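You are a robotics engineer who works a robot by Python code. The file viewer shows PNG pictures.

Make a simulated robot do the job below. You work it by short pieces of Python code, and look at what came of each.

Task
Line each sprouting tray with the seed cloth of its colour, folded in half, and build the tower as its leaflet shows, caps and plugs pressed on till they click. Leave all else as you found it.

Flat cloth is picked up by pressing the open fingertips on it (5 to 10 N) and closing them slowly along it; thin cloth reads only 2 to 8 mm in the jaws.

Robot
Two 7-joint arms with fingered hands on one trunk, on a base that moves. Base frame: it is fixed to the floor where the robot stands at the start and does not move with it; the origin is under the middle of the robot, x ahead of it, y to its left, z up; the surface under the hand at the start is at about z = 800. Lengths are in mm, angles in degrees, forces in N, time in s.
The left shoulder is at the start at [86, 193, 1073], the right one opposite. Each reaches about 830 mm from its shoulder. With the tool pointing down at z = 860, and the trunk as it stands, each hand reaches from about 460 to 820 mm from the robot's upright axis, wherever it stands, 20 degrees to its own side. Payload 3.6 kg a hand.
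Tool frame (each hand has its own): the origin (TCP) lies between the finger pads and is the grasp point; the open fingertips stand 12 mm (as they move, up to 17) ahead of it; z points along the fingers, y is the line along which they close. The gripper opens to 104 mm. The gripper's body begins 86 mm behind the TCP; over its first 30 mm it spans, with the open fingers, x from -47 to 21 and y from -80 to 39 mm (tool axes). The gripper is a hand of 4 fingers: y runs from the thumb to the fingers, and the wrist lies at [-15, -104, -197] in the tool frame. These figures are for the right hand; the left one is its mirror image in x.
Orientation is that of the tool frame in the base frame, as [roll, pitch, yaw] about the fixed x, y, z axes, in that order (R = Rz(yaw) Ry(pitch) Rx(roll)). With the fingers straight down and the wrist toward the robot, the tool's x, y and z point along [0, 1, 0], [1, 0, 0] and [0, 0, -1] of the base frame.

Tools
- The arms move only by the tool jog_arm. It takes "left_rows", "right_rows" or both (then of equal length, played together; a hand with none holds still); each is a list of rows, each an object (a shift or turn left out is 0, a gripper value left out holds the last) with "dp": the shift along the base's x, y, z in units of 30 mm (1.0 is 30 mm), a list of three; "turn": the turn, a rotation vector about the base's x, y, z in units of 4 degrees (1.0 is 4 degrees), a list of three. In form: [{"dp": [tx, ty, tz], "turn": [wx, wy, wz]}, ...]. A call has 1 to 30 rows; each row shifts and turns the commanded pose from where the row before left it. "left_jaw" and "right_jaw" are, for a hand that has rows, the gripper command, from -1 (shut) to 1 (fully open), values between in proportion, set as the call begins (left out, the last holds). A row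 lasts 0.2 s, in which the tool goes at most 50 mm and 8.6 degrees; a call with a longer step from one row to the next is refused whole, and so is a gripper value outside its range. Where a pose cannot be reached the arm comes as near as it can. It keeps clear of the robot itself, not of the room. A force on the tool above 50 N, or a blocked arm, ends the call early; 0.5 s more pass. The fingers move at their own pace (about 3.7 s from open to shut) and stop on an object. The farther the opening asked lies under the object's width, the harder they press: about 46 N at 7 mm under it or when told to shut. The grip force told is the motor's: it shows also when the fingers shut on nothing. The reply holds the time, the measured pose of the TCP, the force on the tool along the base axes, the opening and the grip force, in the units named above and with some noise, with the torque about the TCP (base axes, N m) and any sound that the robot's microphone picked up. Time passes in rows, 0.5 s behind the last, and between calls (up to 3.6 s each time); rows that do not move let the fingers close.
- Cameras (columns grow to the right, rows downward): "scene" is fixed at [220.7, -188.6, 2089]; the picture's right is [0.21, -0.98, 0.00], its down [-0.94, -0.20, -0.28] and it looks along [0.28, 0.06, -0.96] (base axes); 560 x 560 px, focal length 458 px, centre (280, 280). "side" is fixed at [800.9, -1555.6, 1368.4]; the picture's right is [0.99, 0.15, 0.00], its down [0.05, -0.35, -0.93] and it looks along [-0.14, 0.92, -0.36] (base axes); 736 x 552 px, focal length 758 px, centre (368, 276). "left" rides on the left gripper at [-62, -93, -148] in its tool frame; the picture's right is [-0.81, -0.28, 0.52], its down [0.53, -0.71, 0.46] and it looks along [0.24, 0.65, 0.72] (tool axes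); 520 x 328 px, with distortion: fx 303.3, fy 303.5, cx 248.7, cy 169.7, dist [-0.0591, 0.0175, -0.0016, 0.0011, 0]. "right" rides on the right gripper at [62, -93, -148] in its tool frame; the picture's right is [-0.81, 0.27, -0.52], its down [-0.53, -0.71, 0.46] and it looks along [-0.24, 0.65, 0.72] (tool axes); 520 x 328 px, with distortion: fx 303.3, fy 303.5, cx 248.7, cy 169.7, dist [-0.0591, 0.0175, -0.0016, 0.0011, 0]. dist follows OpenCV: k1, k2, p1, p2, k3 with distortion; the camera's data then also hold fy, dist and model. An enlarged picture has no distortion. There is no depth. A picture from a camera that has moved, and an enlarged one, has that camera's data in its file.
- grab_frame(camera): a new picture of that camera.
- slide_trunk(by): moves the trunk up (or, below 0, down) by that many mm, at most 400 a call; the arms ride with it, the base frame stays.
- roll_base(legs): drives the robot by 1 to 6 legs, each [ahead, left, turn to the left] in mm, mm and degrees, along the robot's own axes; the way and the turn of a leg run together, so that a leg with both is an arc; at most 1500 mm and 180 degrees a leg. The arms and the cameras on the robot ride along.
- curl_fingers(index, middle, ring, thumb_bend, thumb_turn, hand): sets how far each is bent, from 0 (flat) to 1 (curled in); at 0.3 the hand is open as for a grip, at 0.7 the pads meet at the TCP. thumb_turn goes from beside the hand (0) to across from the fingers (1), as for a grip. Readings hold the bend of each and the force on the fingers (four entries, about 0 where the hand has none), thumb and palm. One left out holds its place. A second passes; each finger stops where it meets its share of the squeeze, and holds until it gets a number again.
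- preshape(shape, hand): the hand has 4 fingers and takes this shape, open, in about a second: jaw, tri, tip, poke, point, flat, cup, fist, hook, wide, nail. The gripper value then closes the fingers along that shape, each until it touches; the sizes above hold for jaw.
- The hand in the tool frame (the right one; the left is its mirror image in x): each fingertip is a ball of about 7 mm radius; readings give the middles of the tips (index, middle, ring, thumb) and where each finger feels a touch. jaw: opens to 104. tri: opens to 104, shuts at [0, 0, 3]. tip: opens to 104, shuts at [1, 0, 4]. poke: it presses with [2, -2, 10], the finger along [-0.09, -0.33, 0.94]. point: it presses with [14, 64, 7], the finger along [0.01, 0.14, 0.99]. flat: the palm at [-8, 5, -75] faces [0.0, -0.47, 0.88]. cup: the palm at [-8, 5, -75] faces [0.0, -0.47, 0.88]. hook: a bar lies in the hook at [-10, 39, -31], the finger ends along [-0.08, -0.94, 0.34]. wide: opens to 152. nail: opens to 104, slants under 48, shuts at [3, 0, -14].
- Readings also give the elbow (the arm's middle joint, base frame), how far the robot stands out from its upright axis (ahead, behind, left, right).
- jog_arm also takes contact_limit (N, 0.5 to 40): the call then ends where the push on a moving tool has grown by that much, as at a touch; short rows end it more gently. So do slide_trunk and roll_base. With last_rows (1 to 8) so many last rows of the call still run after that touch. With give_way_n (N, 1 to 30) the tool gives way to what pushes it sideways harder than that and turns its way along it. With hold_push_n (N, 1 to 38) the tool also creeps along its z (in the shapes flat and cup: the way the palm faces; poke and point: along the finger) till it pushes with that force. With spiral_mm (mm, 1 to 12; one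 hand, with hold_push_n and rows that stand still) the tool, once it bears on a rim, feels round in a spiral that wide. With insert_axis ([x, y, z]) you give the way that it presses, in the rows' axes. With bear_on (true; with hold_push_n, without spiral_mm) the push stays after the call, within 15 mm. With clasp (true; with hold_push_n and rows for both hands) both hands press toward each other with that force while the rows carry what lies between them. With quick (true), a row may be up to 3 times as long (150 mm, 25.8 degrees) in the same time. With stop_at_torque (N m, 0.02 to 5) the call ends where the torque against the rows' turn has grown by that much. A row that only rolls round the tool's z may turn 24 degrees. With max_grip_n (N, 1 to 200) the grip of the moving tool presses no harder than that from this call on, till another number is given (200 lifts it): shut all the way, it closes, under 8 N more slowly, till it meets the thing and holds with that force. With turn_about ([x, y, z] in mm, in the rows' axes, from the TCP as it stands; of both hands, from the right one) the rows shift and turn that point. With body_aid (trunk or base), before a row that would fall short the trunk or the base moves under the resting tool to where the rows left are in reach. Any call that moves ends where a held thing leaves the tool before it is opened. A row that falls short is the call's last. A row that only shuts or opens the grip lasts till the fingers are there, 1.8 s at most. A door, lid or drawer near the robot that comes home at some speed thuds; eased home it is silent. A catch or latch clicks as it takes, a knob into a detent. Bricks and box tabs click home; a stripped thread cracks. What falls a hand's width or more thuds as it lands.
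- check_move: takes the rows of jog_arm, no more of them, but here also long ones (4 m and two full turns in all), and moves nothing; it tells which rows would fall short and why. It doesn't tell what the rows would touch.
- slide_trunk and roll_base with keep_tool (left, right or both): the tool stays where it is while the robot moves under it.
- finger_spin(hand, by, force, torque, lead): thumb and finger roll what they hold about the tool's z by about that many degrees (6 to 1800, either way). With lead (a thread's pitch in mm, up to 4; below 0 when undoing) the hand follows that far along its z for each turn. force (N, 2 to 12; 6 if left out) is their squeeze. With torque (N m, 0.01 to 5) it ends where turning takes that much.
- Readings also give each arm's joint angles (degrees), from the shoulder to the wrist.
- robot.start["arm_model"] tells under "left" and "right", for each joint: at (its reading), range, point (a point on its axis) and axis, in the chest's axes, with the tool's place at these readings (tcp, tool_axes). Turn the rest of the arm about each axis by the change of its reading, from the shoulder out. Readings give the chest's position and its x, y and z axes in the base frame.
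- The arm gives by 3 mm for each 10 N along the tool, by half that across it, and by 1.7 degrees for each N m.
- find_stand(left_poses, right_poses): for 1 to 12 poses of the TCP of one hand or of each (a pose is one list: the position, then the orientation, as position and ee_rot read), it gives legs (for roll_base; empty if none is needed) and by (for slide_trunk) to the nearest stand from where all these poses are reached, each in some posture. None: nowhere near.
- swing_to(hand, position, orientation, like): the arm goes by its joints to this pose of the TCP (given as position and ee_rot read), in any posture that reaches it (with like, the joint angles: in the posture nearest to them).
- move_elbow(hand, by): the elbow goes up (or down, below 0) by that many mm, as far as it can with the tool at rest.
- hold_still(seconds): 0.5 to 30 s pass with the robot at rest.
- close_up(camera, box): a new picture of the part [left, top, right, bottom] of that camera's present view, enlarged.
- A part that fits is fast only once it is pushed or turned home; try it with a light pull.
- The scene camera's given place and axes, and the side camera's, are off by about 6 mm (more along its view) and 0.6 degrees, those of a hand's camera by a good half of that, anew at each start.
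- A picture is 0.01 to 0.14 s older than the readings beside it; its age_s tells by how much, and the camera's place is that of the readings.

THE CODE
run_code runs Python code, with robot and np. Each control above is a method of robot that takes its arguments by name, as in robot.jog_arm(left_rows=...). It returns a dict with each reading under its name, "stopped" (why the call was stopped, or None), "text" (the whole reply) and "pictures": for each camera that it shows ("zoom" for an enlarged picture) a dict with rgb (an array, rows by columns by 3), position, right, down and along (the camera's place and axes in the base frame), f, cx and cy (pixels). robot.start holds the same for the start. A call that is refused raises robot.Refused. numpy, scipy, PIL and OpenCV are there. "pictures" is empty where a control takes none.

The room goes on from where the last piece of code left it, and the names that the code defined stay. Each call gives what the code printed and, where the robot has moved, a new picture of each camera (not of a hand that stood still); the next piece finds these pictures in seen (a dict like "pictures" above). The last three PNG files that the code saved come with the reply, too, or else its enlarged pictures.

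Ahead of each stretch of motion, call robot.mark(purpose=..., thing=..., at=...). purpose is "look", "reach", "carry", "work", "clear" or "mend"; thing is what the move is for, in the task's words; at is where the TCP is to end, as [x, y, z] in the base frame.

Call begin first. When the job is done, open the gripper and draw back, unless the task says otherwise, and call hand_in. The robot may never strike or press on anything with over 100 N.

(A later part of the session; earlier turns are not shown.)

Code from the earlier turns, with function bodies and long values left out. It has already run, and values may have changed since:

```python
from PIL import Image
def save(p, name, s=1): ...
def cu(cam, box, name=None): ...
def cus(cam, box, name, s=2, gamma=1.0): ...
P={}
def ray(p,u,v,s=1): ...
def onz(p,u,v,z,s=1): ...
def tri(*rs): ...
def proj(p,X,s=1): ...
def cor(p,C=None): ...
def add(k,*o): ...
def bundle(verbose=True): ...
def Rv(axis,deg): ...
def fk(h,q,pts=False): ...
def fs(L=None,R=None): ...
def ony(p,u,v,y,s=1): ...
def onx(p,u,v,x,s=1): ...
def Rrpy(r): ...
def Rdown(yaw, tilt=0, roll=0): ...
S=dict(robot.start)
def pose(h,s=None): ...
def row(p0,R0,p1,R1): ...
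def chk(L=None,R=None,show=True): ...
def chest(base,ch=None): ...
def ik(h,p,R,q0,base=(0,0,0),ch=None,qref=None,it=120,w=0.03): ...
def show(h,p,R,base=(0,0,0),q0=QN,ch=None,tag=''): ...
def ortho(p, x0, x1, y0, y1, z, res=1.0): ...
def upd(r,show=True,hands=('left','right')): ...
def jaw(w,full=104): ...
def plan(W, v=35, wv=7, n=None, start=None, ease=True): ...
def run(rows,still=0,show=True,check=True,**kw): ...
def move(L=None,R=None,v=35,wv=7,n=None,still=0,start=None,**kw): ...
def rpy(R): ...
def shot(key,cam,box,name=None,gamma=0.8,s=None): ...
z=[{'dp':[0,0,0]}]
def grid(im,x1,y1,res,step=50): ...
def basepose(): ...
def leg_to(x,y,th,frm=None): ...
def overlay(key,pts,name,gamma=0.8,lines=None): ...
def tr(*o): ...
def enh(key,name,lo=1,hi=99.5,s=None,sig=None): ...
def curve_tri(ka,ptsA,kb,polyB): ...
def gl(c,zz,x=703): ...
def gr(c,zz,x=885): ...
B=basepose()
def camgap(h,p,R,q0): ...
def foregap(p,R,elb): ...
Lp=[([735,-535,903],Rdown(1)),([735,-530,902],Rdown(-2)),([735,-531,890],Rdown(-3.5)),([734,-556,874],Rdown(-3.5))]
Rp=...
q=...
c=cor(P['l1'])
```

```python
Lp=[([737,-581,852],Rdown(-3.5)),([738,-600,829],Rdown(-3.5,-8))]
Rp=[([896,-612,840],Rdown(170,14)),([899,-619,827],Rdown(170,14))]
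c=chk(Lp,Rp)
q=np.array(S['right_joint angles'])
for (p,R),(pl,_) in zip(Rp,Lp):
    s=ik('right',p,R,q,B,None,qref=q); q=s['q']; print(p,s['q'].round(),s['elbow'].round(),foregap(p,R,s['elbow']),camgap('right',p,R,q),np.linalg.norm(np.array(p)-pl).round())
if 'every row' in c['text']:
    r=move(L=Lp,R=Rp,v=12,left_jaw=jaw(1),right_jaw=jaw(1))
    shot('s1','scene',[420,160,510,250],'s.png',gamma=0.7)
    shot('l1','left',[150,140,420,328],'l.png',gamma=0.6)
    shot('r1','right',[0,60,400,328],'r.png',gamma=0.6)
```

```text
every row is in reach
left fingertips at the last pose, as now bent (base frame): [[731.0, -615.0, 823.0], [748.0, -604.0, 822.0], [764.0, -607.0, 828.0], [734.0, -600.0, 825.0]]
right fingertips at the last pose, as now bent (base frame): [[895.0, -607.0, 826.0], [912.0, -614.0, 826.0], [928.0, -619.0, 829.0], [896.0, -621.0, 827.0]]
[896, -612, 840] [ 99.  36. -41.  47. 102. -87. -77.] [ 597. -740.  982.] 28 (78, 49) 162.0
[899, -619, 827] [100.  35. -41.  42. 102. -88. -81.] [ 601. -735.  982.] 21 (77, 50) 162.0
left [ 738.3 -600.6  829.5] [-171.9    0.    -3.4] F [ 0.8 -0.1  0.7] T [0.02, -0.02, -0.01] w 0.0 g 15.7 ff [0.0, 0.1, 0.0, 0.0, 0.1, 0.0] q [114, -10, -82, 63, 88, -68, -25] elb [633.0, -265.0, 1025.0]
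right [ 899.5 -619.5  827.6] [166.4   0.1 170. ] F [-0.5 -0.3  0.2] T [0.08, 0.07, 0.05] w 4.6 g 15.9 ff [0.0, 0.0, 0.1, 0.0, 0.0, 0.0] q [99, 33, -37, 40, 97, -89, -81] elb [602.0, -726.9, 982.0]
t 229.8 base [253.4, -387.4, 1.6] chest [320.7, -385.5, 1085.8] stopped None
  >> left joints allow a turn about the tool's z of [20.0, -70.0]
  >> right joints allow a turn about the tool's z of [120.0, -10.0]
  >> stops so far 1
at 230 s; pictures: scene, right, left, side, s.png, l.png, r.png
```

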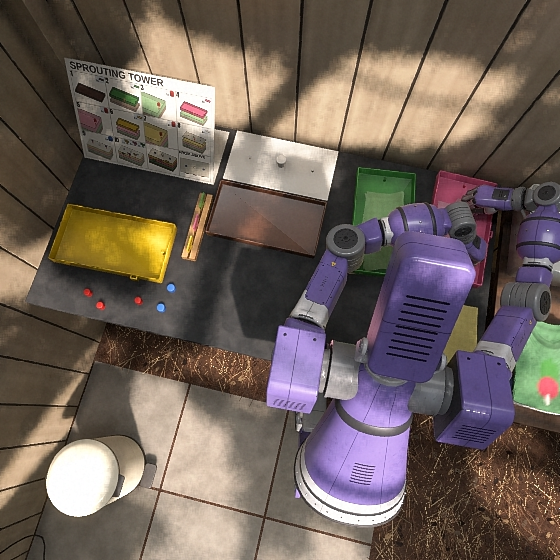

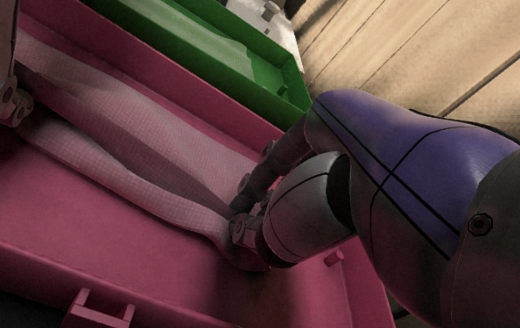

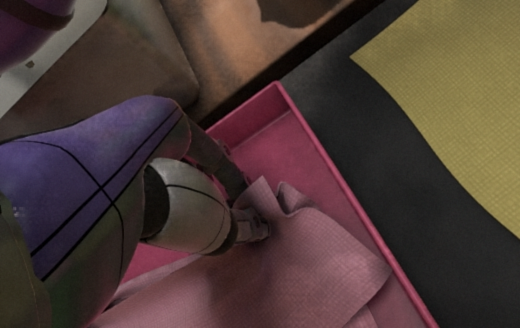

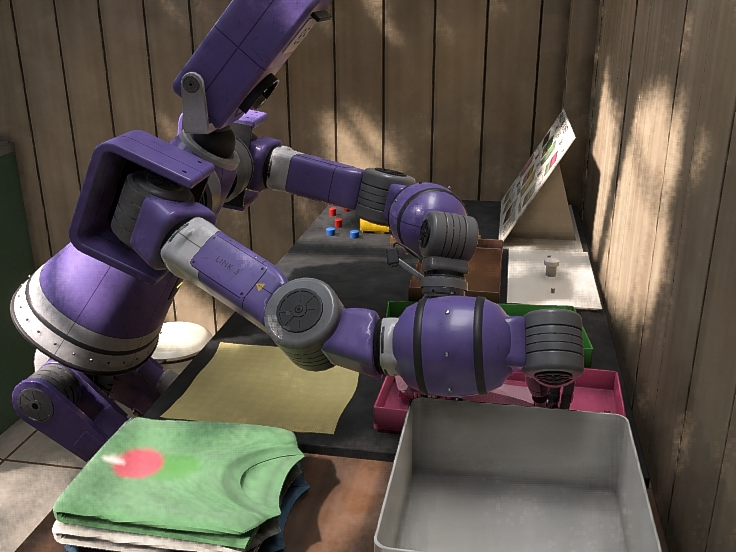

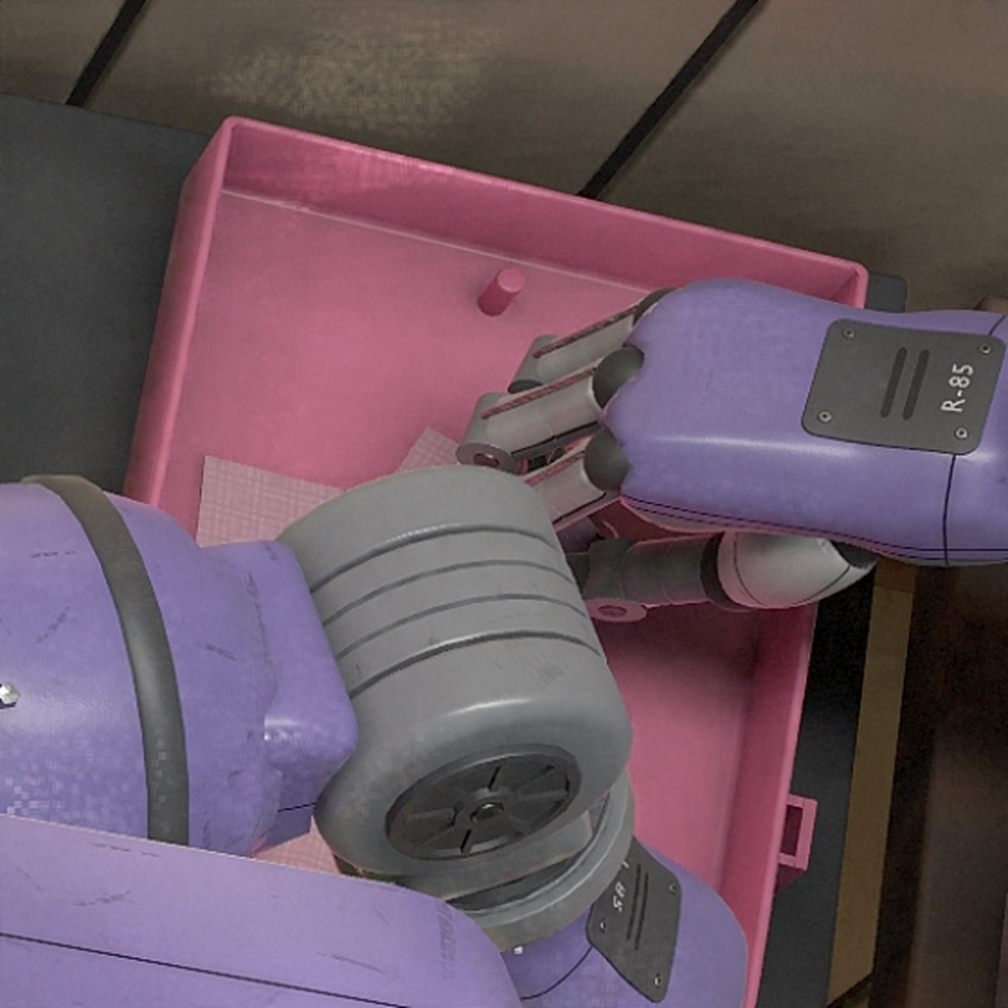

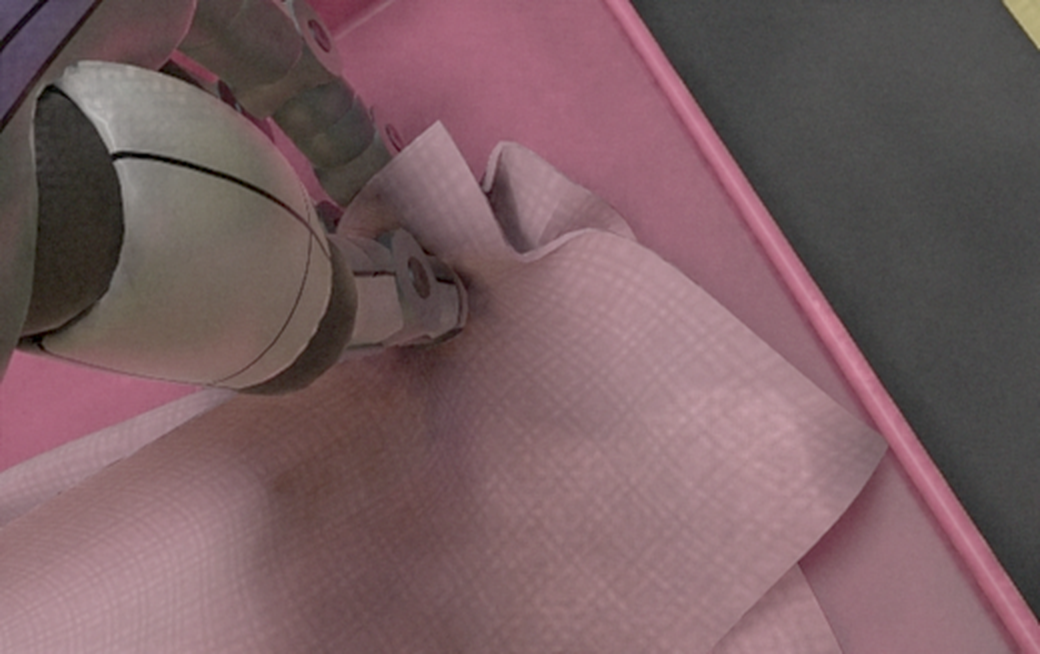

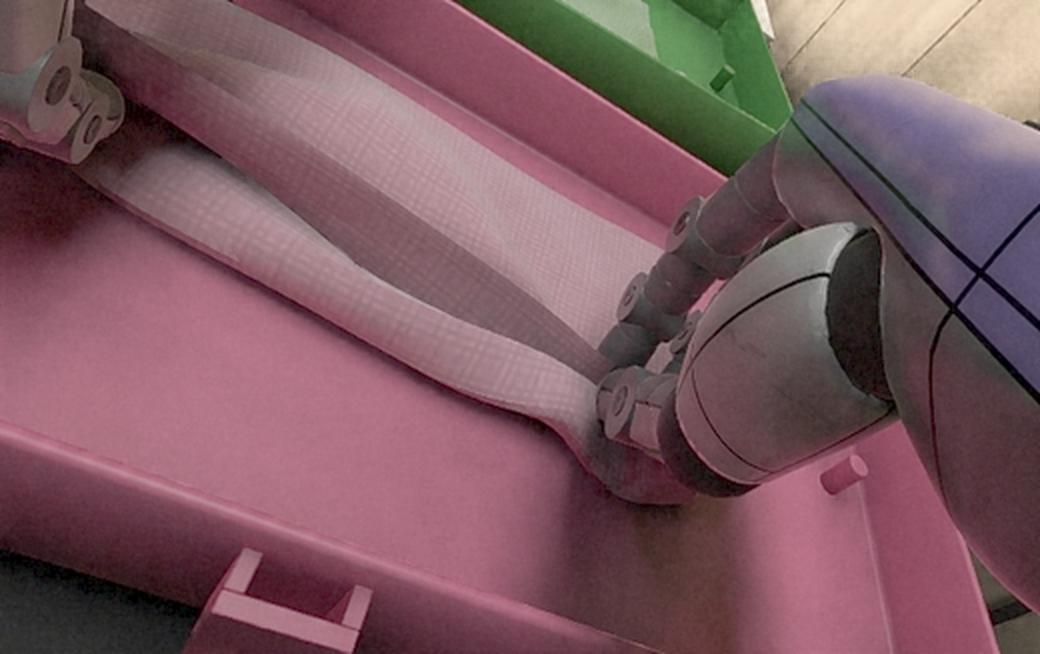

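```python
robot.mark(purpose='clear',thing='pink seed cloth',at=[893,-620,900])
r=robot.jog_arm(left_rows=z*3,right_rows=z*3,left_jaw=jaw(22),right_jaw=jaw(24)); upd(r,False)
r=move(L=[([738,-600,860],Rdown(-3.5,-5)),([730,-585,905],Rdown(-3.5,0))],R=[([897,-621,858],Rdown(170,10)),([890,-622,905],Rdown(168,0))],v=20,left_jaw=jaw(22),right_jaw=jaw(24))
shot('s1','scene',[420,160,510,250],'s.png',gamma=0.7)
shot('l1','left',[100,100,450,328],'l.png',gamma=0.6)
shot('r1','right',[0,60,400,328],'r.png',gamma=0.6)
```

```text
left [ 730.4 -585.5  905.1] [-179.5    0.    -3.4] F [ 0.3 -0.1  0.2] T [0.02, 0.04, -0.02] w 21.8 g 0.1 ff [0.0, 0.0, 0.0, 0.0, 0.1, 0.0] q [124, -1, -83, 75, 100, -62, -22] elb [645.0, -216.0, 1073.0]
right [ 889.2 -623.   901.8] [179.9   0.  167.9] F [-0.2 -0.2  0.2] T [0.0, -0.02, -0.01] w 25.4 g 0.0 ff [0.1, 0.0, 0.0, 0.0, 0.0, 0.0] q [107, 36, -42, 54, 90, -95, -63] elb [605.0, -740.0, 1016.0]
t 233.0 base [253.4, -387.4, 1.6] chest [321.1, -385.6, 1083.9] stopped None
  >> left joints allow a turn about the tool's z of [40.0, -110.0]
  >> right joints allow a turn about the tool's z of [110.0, -20.0]
  >> stops so far 1
at 233 s; pictures: scene, right, left, side, s.png, l.png, r.png
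```

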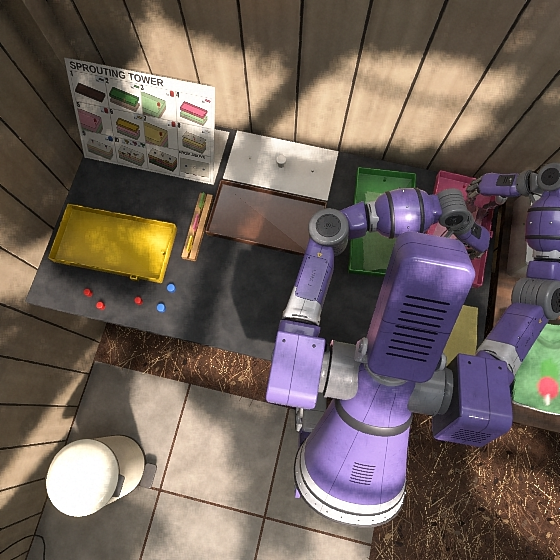

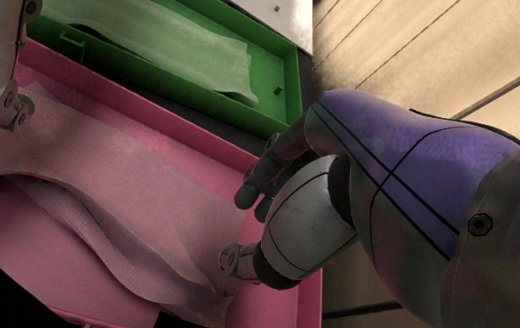

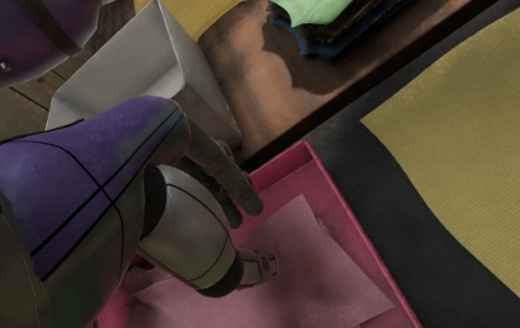

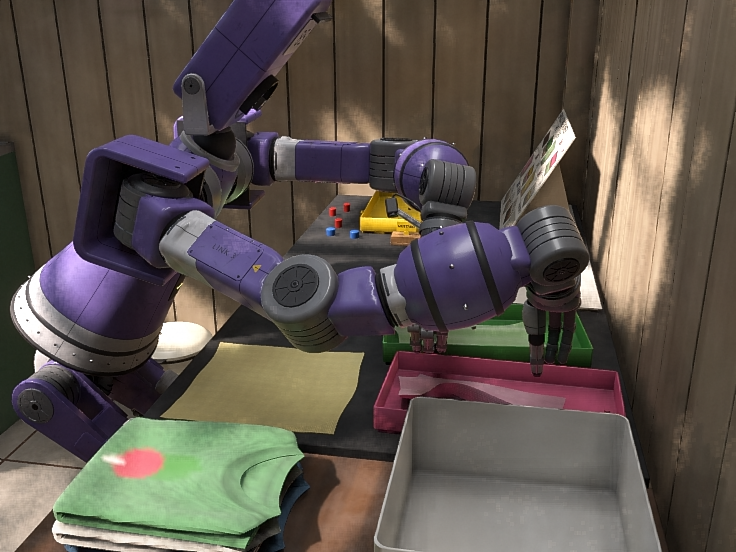

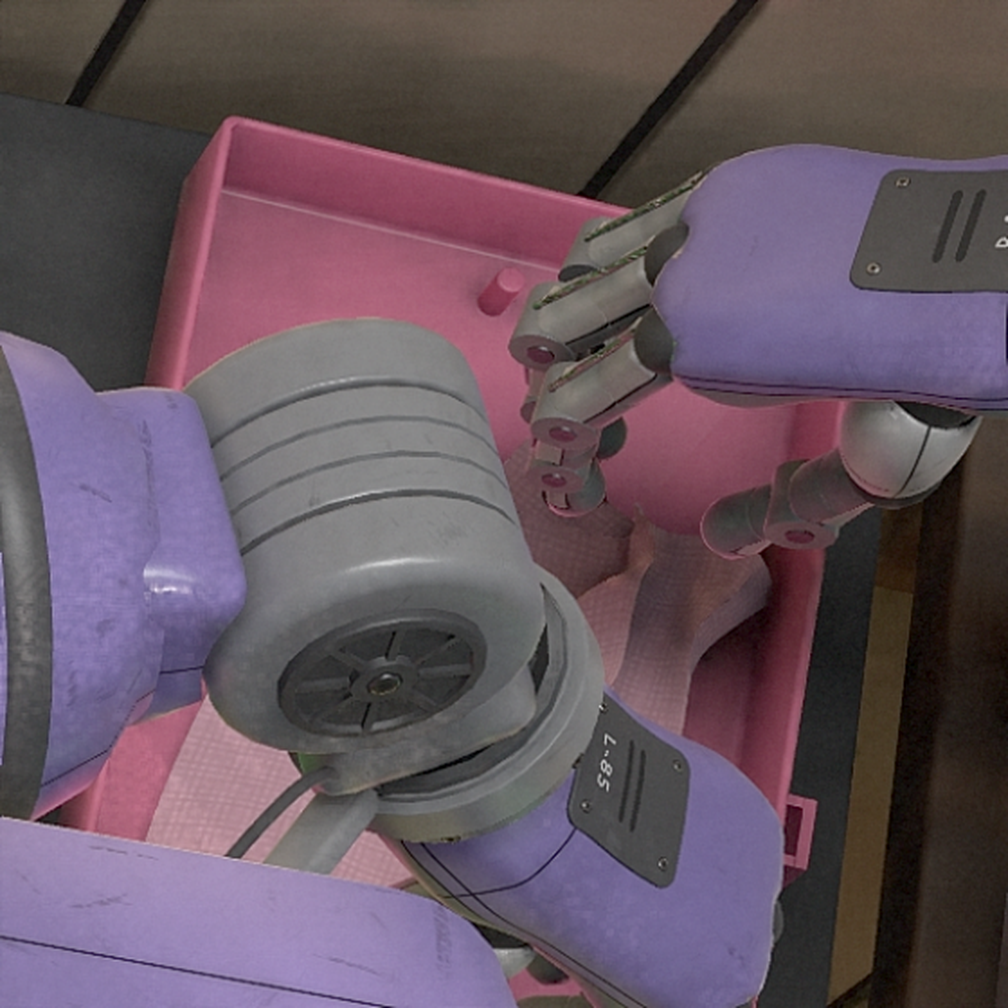

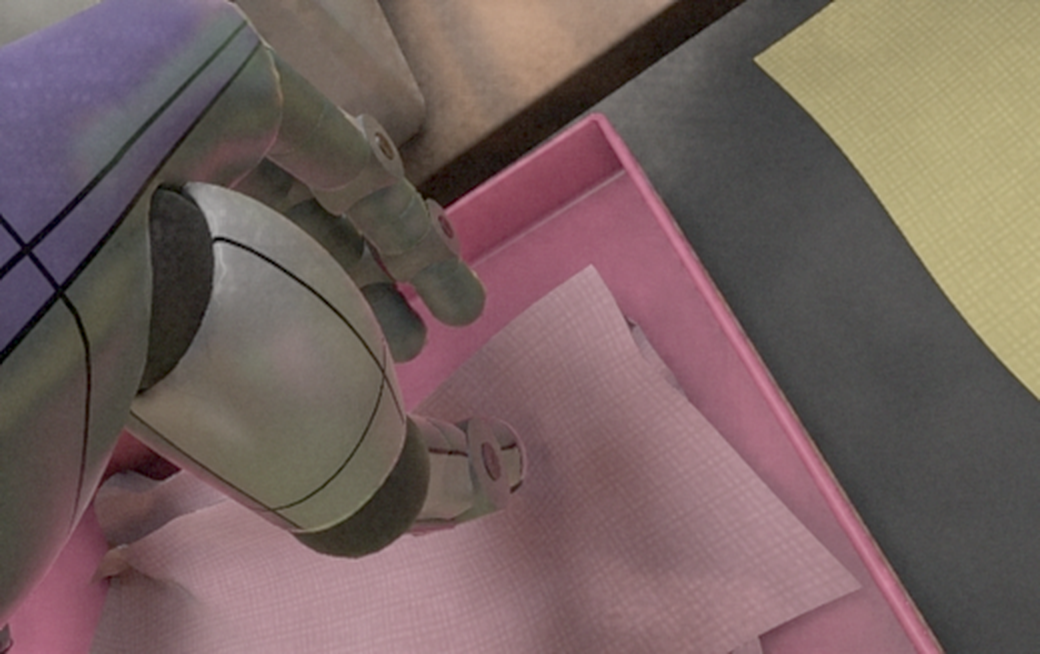

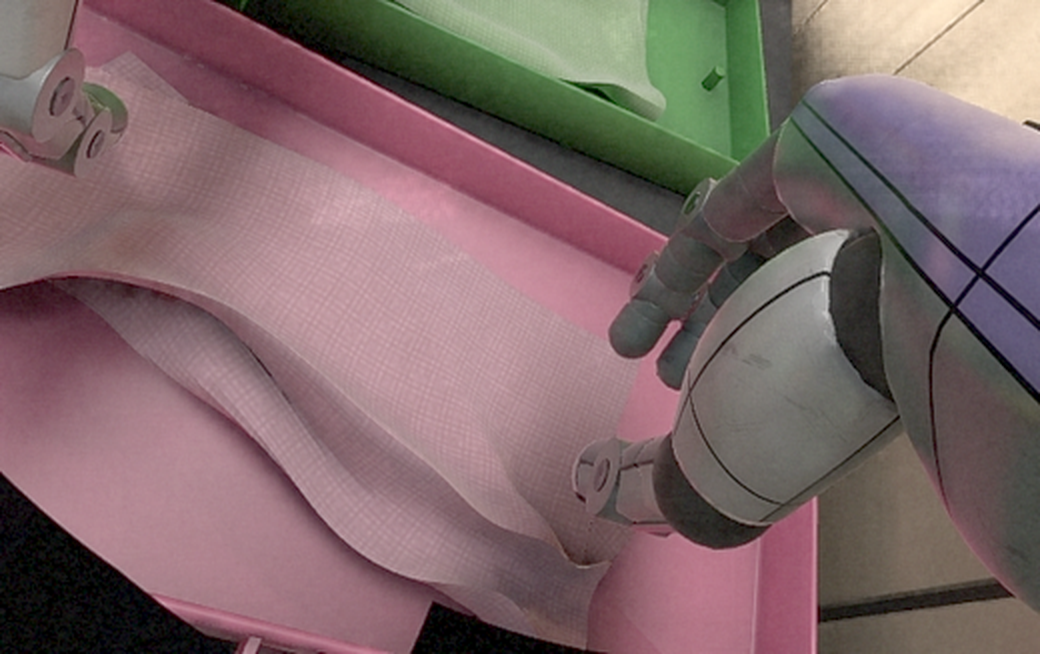

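```python
shot('lf','left',[0,0,520,328]); shot('rf','right',[0,0,520,328]); shot('s1','scene',[420,160,510,290])
ims=[]
for k in ['lf','rf','s1']:
    im=ortho(P[k],665,1015,-700,-490,813,0.6).astype(np.float32); im=(np.clip(im/np.percentile(im,99),0,1)**0.8*255).astype(np.uint8)
    ims.append(grid(im,1015,-490,0.6,50))
Image.fromarray(np.hstack(ims)).save('o.png')
shot('pb','side',[380,350,600,420],'sd.png',gamma=0.6)
```

```text
at 233 s; pictures: o.png, sd.png
```

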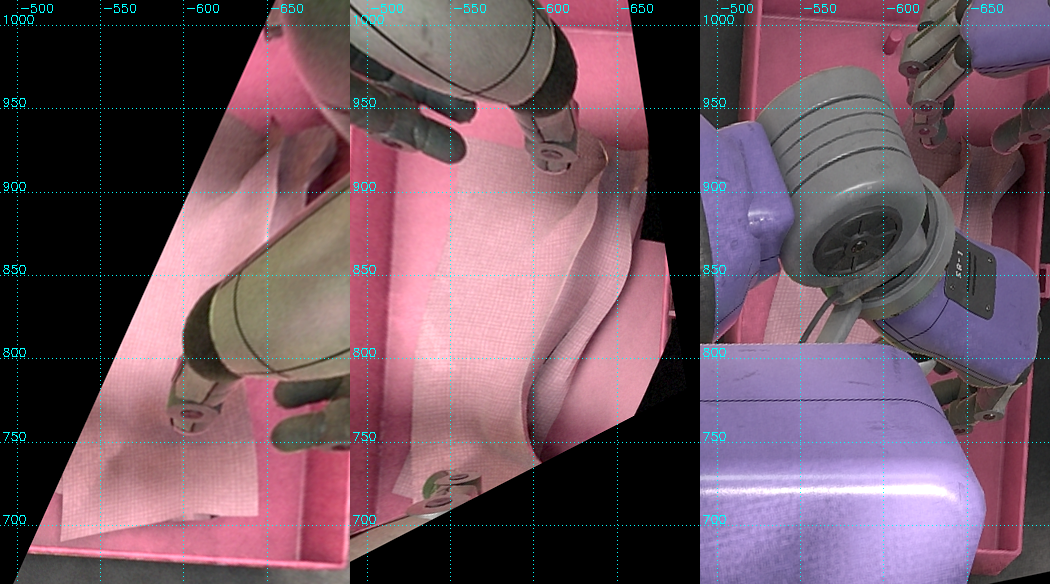

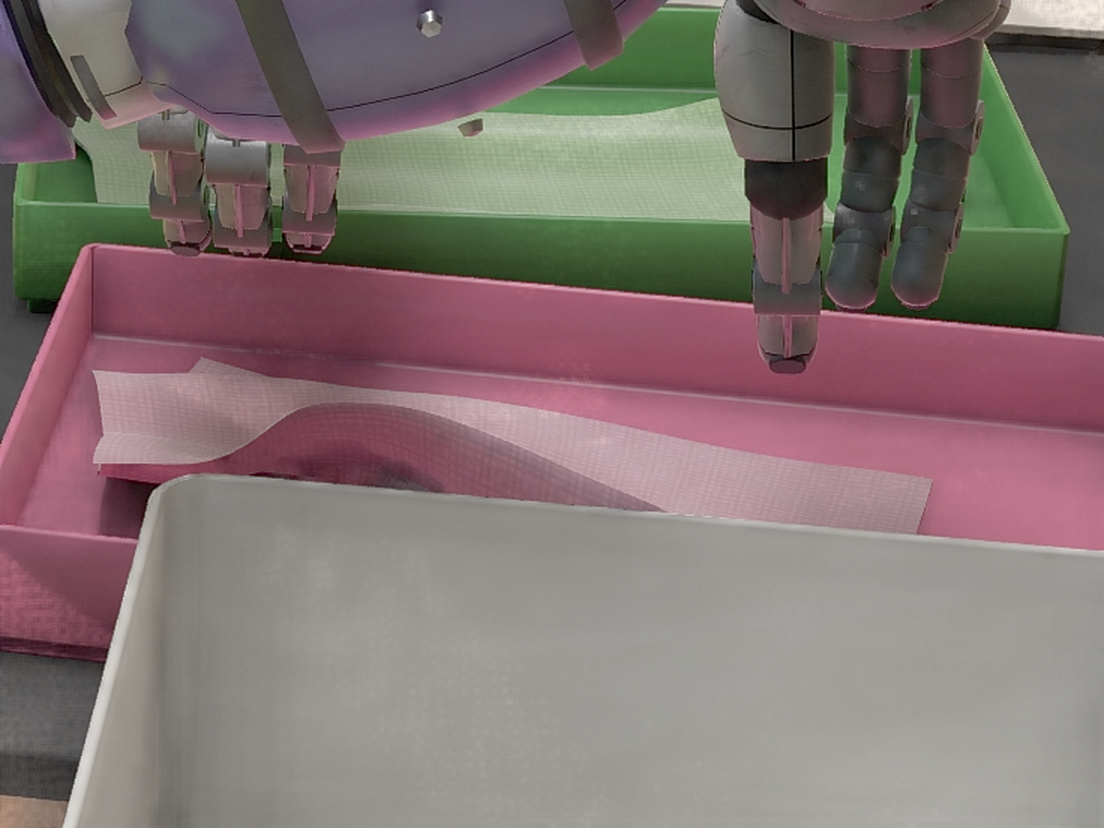

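```python
shot('r2','right',[100,200,300,328],'r.png',gamma=0.55)
shot('l2','left',[60,200,260,328],'l.png',gamma=0.55)
shot('s2','scene',[460,195,500,235],'s.png',gamma=0.6)
```

```text
at 233 s; pictures: r.png, l.png, s.png
```

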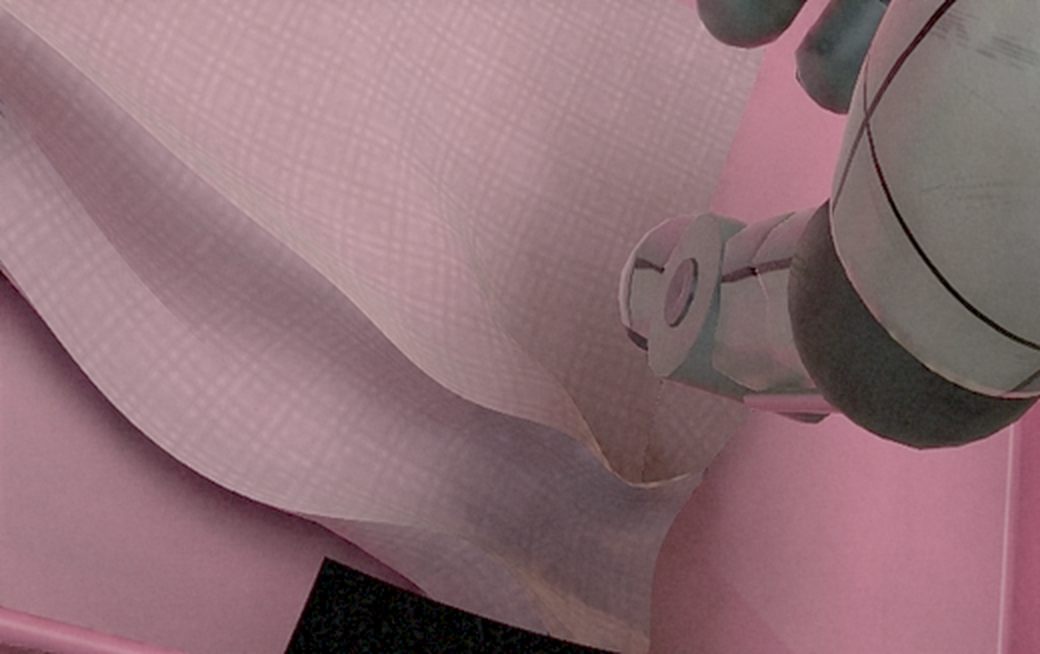

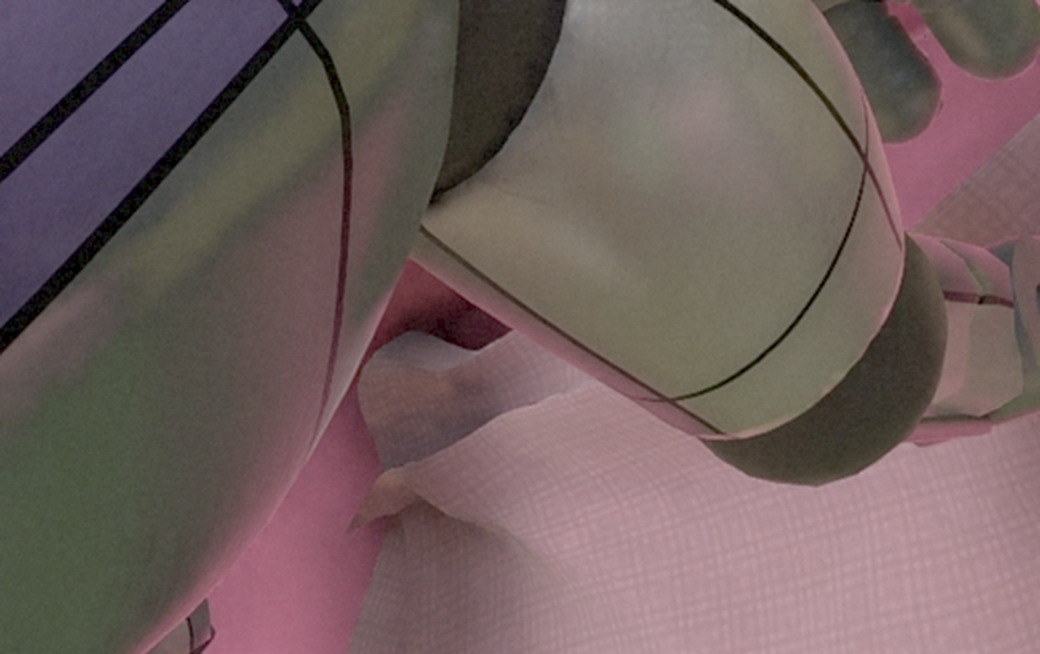

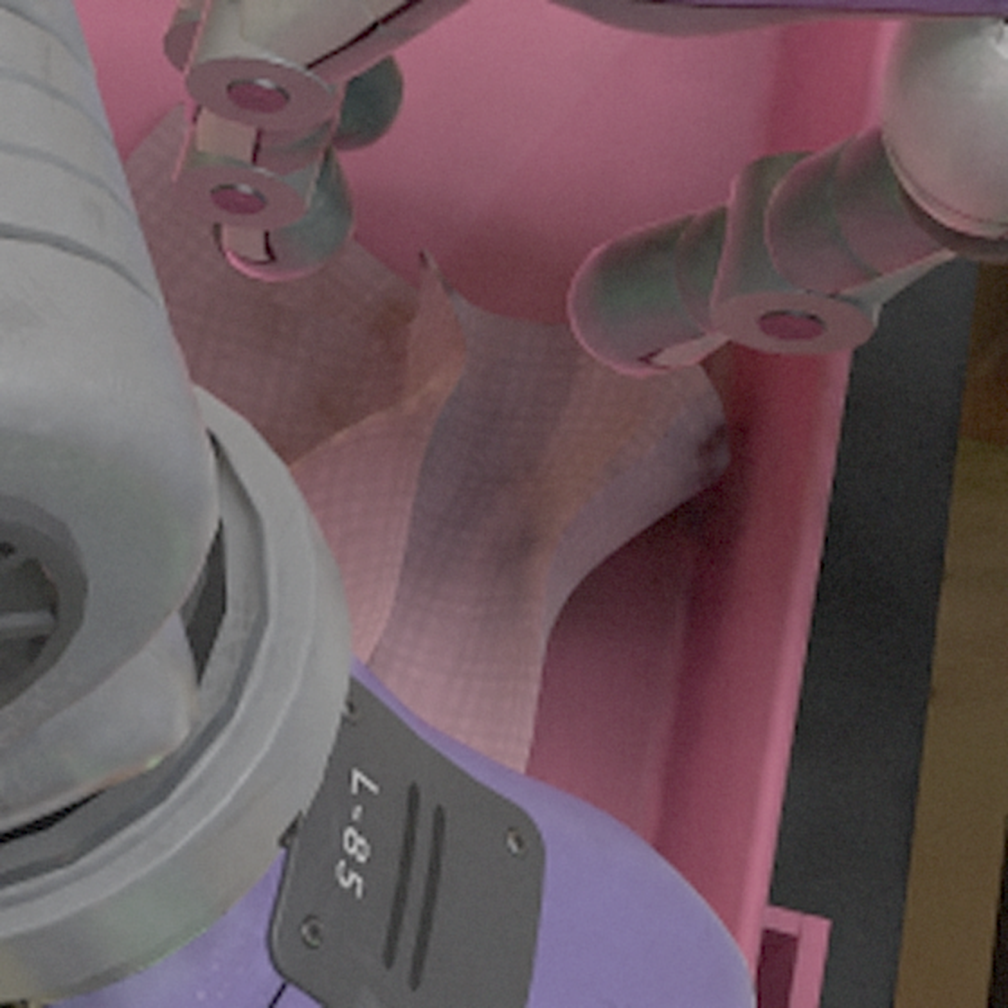

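```python
side=[(95,463),(160,463),(220,458),(265,430),(310,406),(360,403),(400,406),(450,420),(500,442),(580,478),(665,512)]
print('left cam'); curve_tri('l1',[(592,266),(545,293),(500,327),(455,368),(418,408)],'pb',side)
print('right cam'); curve_tri('r1',[(5,289),(60,276),(130,281),(200,301),(260,343),(320,393)],'pb',side)
print('far: right vs scene')
sc=[(425,255),(462,330),(465,370),(440,420),(420,480),(405,560),(385,630),(372,660)]
curve_tri('r2',[(702,472),(640,487),(600,455),(560,425),(500,408),(440,380),(390,335),(330,280)],'s2',sc)
print('belly'); sb=[(700,370),(728,440),(715,475),(640,530),(570,590),(545,650),(530,770)]
curve_tri('r2',[(420,590),(360,545),(280,510),(200,475),(120,410)],'s2',sb)
```

```text
left cam
(592, 266) (array([ 702.8, -627.2,  838. ]), array([0.1, 0.1])) [103. 463.]
(545, 293) (array([ 719.1, -627.6,  839.7]), array([0.1, 0.1])) [162. 463.]
(500, 327) (array([ 736. , -625.2,  842. ]), array([0., 0.])) [224. 456.]
(455, 368) (array([ 751.5, -617.3,  849.9]), array([0.1, 0.1])) [282. 421.]
(418, 408) (array([ 765.8, -611.2,  852.9]), array([0., 0.])) [336. 404.]
right cam
(5, 289) (array([ 744.4, -622.9,  847.6]), array([0., 0.])) [255. 436.]
(60, 276) (array([ 753. , -617.1,  850.8]), array([0., 0.])) [288. 418.]
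(130, 281) (array([ 767. , -614.5,  854.8]), array([0., 0.])) [339. 404.]
(200, 301) (array([ 782.7, -614. ,  855.4]), array([0., 0.])) [397. 406.]
(260, 343) (array([ 799.6, -619.4,  854.3]), array([0., 0.])) [457. 423.]
(320, 393) (array([ 818. , -626.1,  850.4]), array([0.1, 0.1])) [524. 453.]
far: right vs scene
(702, 472) (array([ 925. , -643.3,  825.7]), array([0., 0.])) [429. 263.]
(640, 487) (array([ 914.1, -647.9,  826.5]), array([0., 0.])) [463. 349.]
(600, 455) (array([ 905.1, -645.6,  829.9]), array([0., 0.])) [449. 402.]
(560, 425) (array([ 897.2, -643.2,  831.5]), array([0., 0.])) [429. 453.]
(500, 408) (array([ 887.9, -642.6,  829.9]), array([0., 0.])) [411. 528.]
(440, 380) (array([ 877.7, -641. ,  830.6]), array([0., 0.])) [393. 602.]
(390, 335) (array([ 867.7, -637.8,  834.5]), array([0., 0.])) [372. 660.]
(330, 280) (array([ 858. , -634.6,  846.1]), array([3.6, 3.6])) [372. 660.]
belly
(420, 590) (array([ 886.9, -666.1,  814.1]), array([0., 0.])) [555. 627.]
(360, 545) (array([ 874.8, -662.8,  820. ]), array([0., 0.])) [539. 694.]
(280, 510) (array([ 862. , -661. ,  824.4]), array([0.7, 0.7])) [530. 770.]
(200, 475) (array([ 852. , -658.6,  835.7]), array([5.1, 5.1])) [530. 770.]
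(120, 410) (array([ 840.6, -654.4,  852. ]), array([8.6, 8.6])) [530. 770.]
at 233 s; pictures: none, as the robot has not moved
```

```python
robot.mark(purpose='mend',thing='pink seed cloth',at=[738,-618,835])
r=move(L=[([737,-617,872],Rdown(0)),([738,-618,835],Rdown(0))],v=18,left_jaw=jaw(32),show=False)
r=robot.jog_arm(left_rows=z*5,left_jaw=jaw(1),max_grip_n=10); upd(r,True,['left'])
print(S['left_fingertips'])
shot('l1','left',[150,140,420,328],'l.png',gamma=0.6)
shot('r1','right',[0,60,400,328],'r.png',gamma=0.6)
```

```text
left [ 738.  -618.   834.6] [179.8   0.1  -0.2] F [ 0.  -0.1  0.1] T [0.02, -0.01, 0.0] w 0.0 g 9.7 ff [0.0, 0.0, 0.0, 0.0, 0.0, 0.0] q [117, -6, -88, 68, 96, -54, -22] elb [639.0, -247.0, 1038.0]
t 237.4 base [253.4, -387.4, 1.6] chest [320.9, -385.5, 1085.0] stopped None
  >> left_mean force [-0.07, -0.07, 0.12]
  >> right_mean force [-0.27, 0.05, 0.2]
  >> left joints allow a turn about the tool's z of [30.0, -80.0]
  >> stops so far 1
[[-6.9, 2.3, 3.3], [11.7, 2.8, 3.6], [27.2, -1.6, 0.4], [1.0, -8.9, 3.9]]
at 237 s; pictures: scene, left, side, l.png, r.png
```

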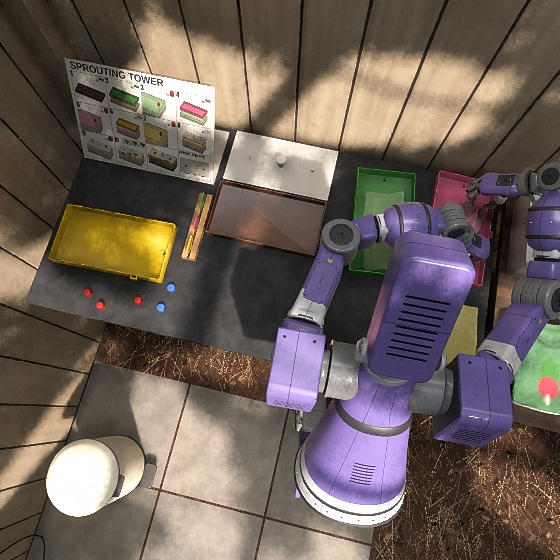

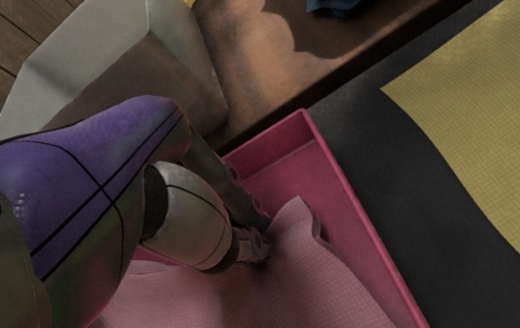

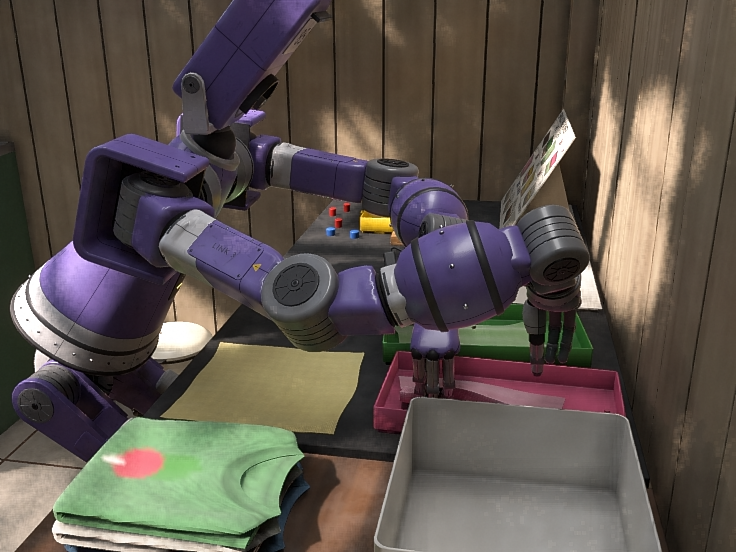

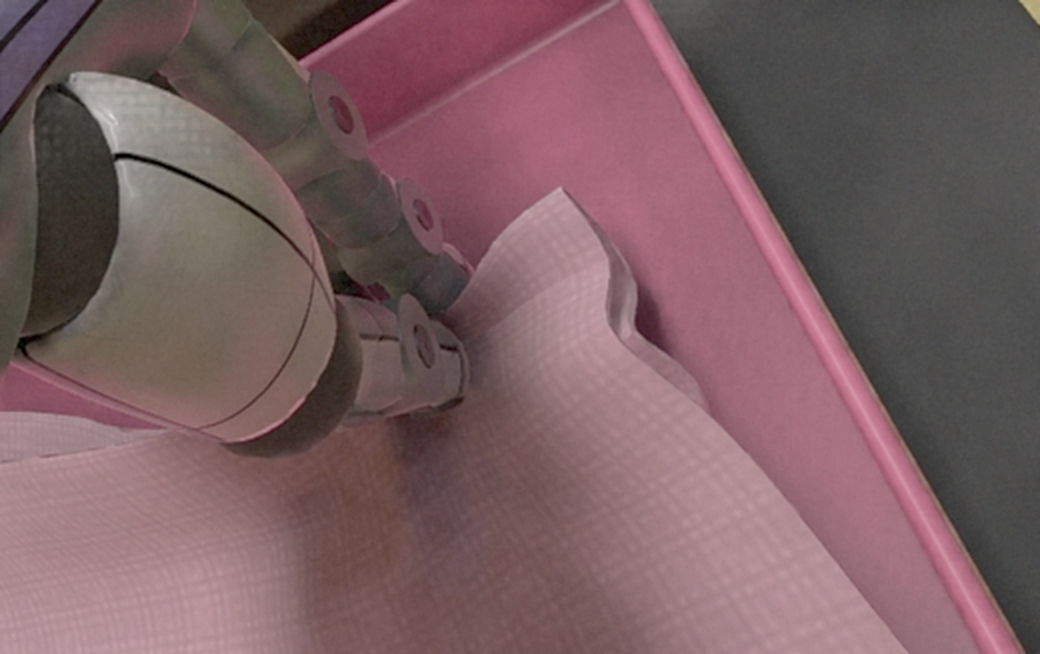

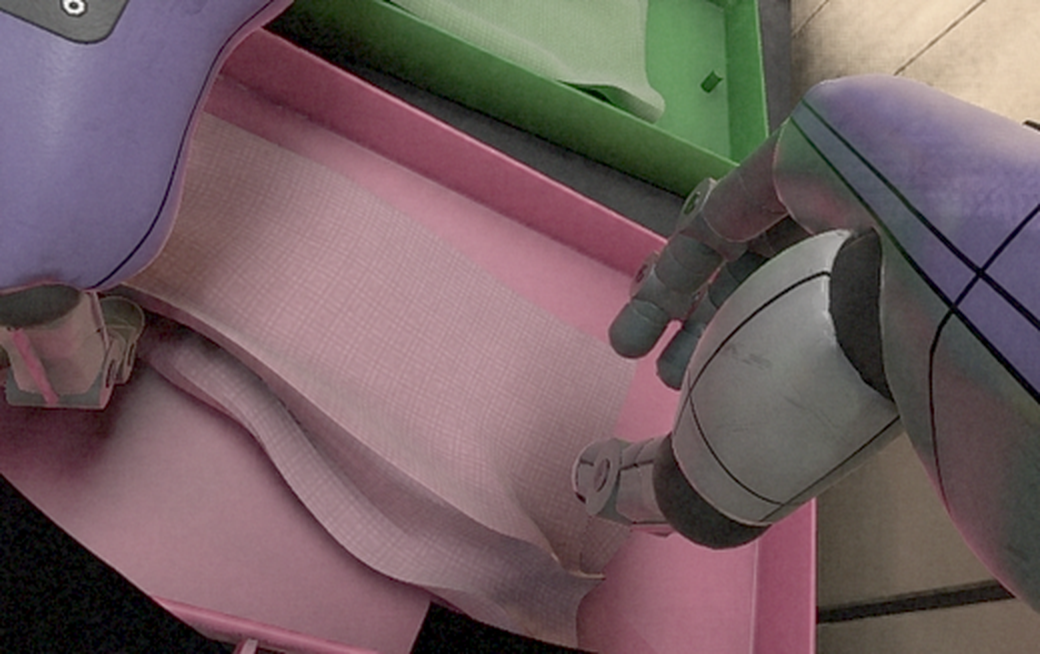

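```python
r=move(L=[([740,-616,875],Rdown(0))],v=12,left_jaw=jaw(1))
print(S['left_fingertips'])
shot('l1','left',[150,140,420,328],'l.png',gamma=0.6)
shot('r1','right',[0,60,400,328],'r.png',gamma=0.6)
shot('pb','side',[380,350,600,420],'sd.png',gamma=0.6)
```

```text
left [ 740.  -615.6  874.9] [179.8   0.1  -0.2] F [ 0.1 -0.1  0. ] T [0.03, 0.01, 0.0] w 0.0 g 9.6 ff [0.1, 0.0, 0.0, 0.0, 0.0, 0.0] q [122, -6, -87, 68, 99, -57, -21] elb [641.0, -245.0, 1061.0]
t 238.9 base [253.4, -387.4, 1.6] chest [321.0, -385.5, 1084.4] stopped None
  >> left joints allow a turn about the tool's z of [30.0, -90.0]
  >> stops so far 1
[[-6.9, 2.3, 3.3], [11.7, 2.8, 3.6], [27.2, -1.6, 0.4], [1.0, -8.9, 3.9]]
at 239 s; pictures: scene, left, side, l.png, r.png, sd.png
```

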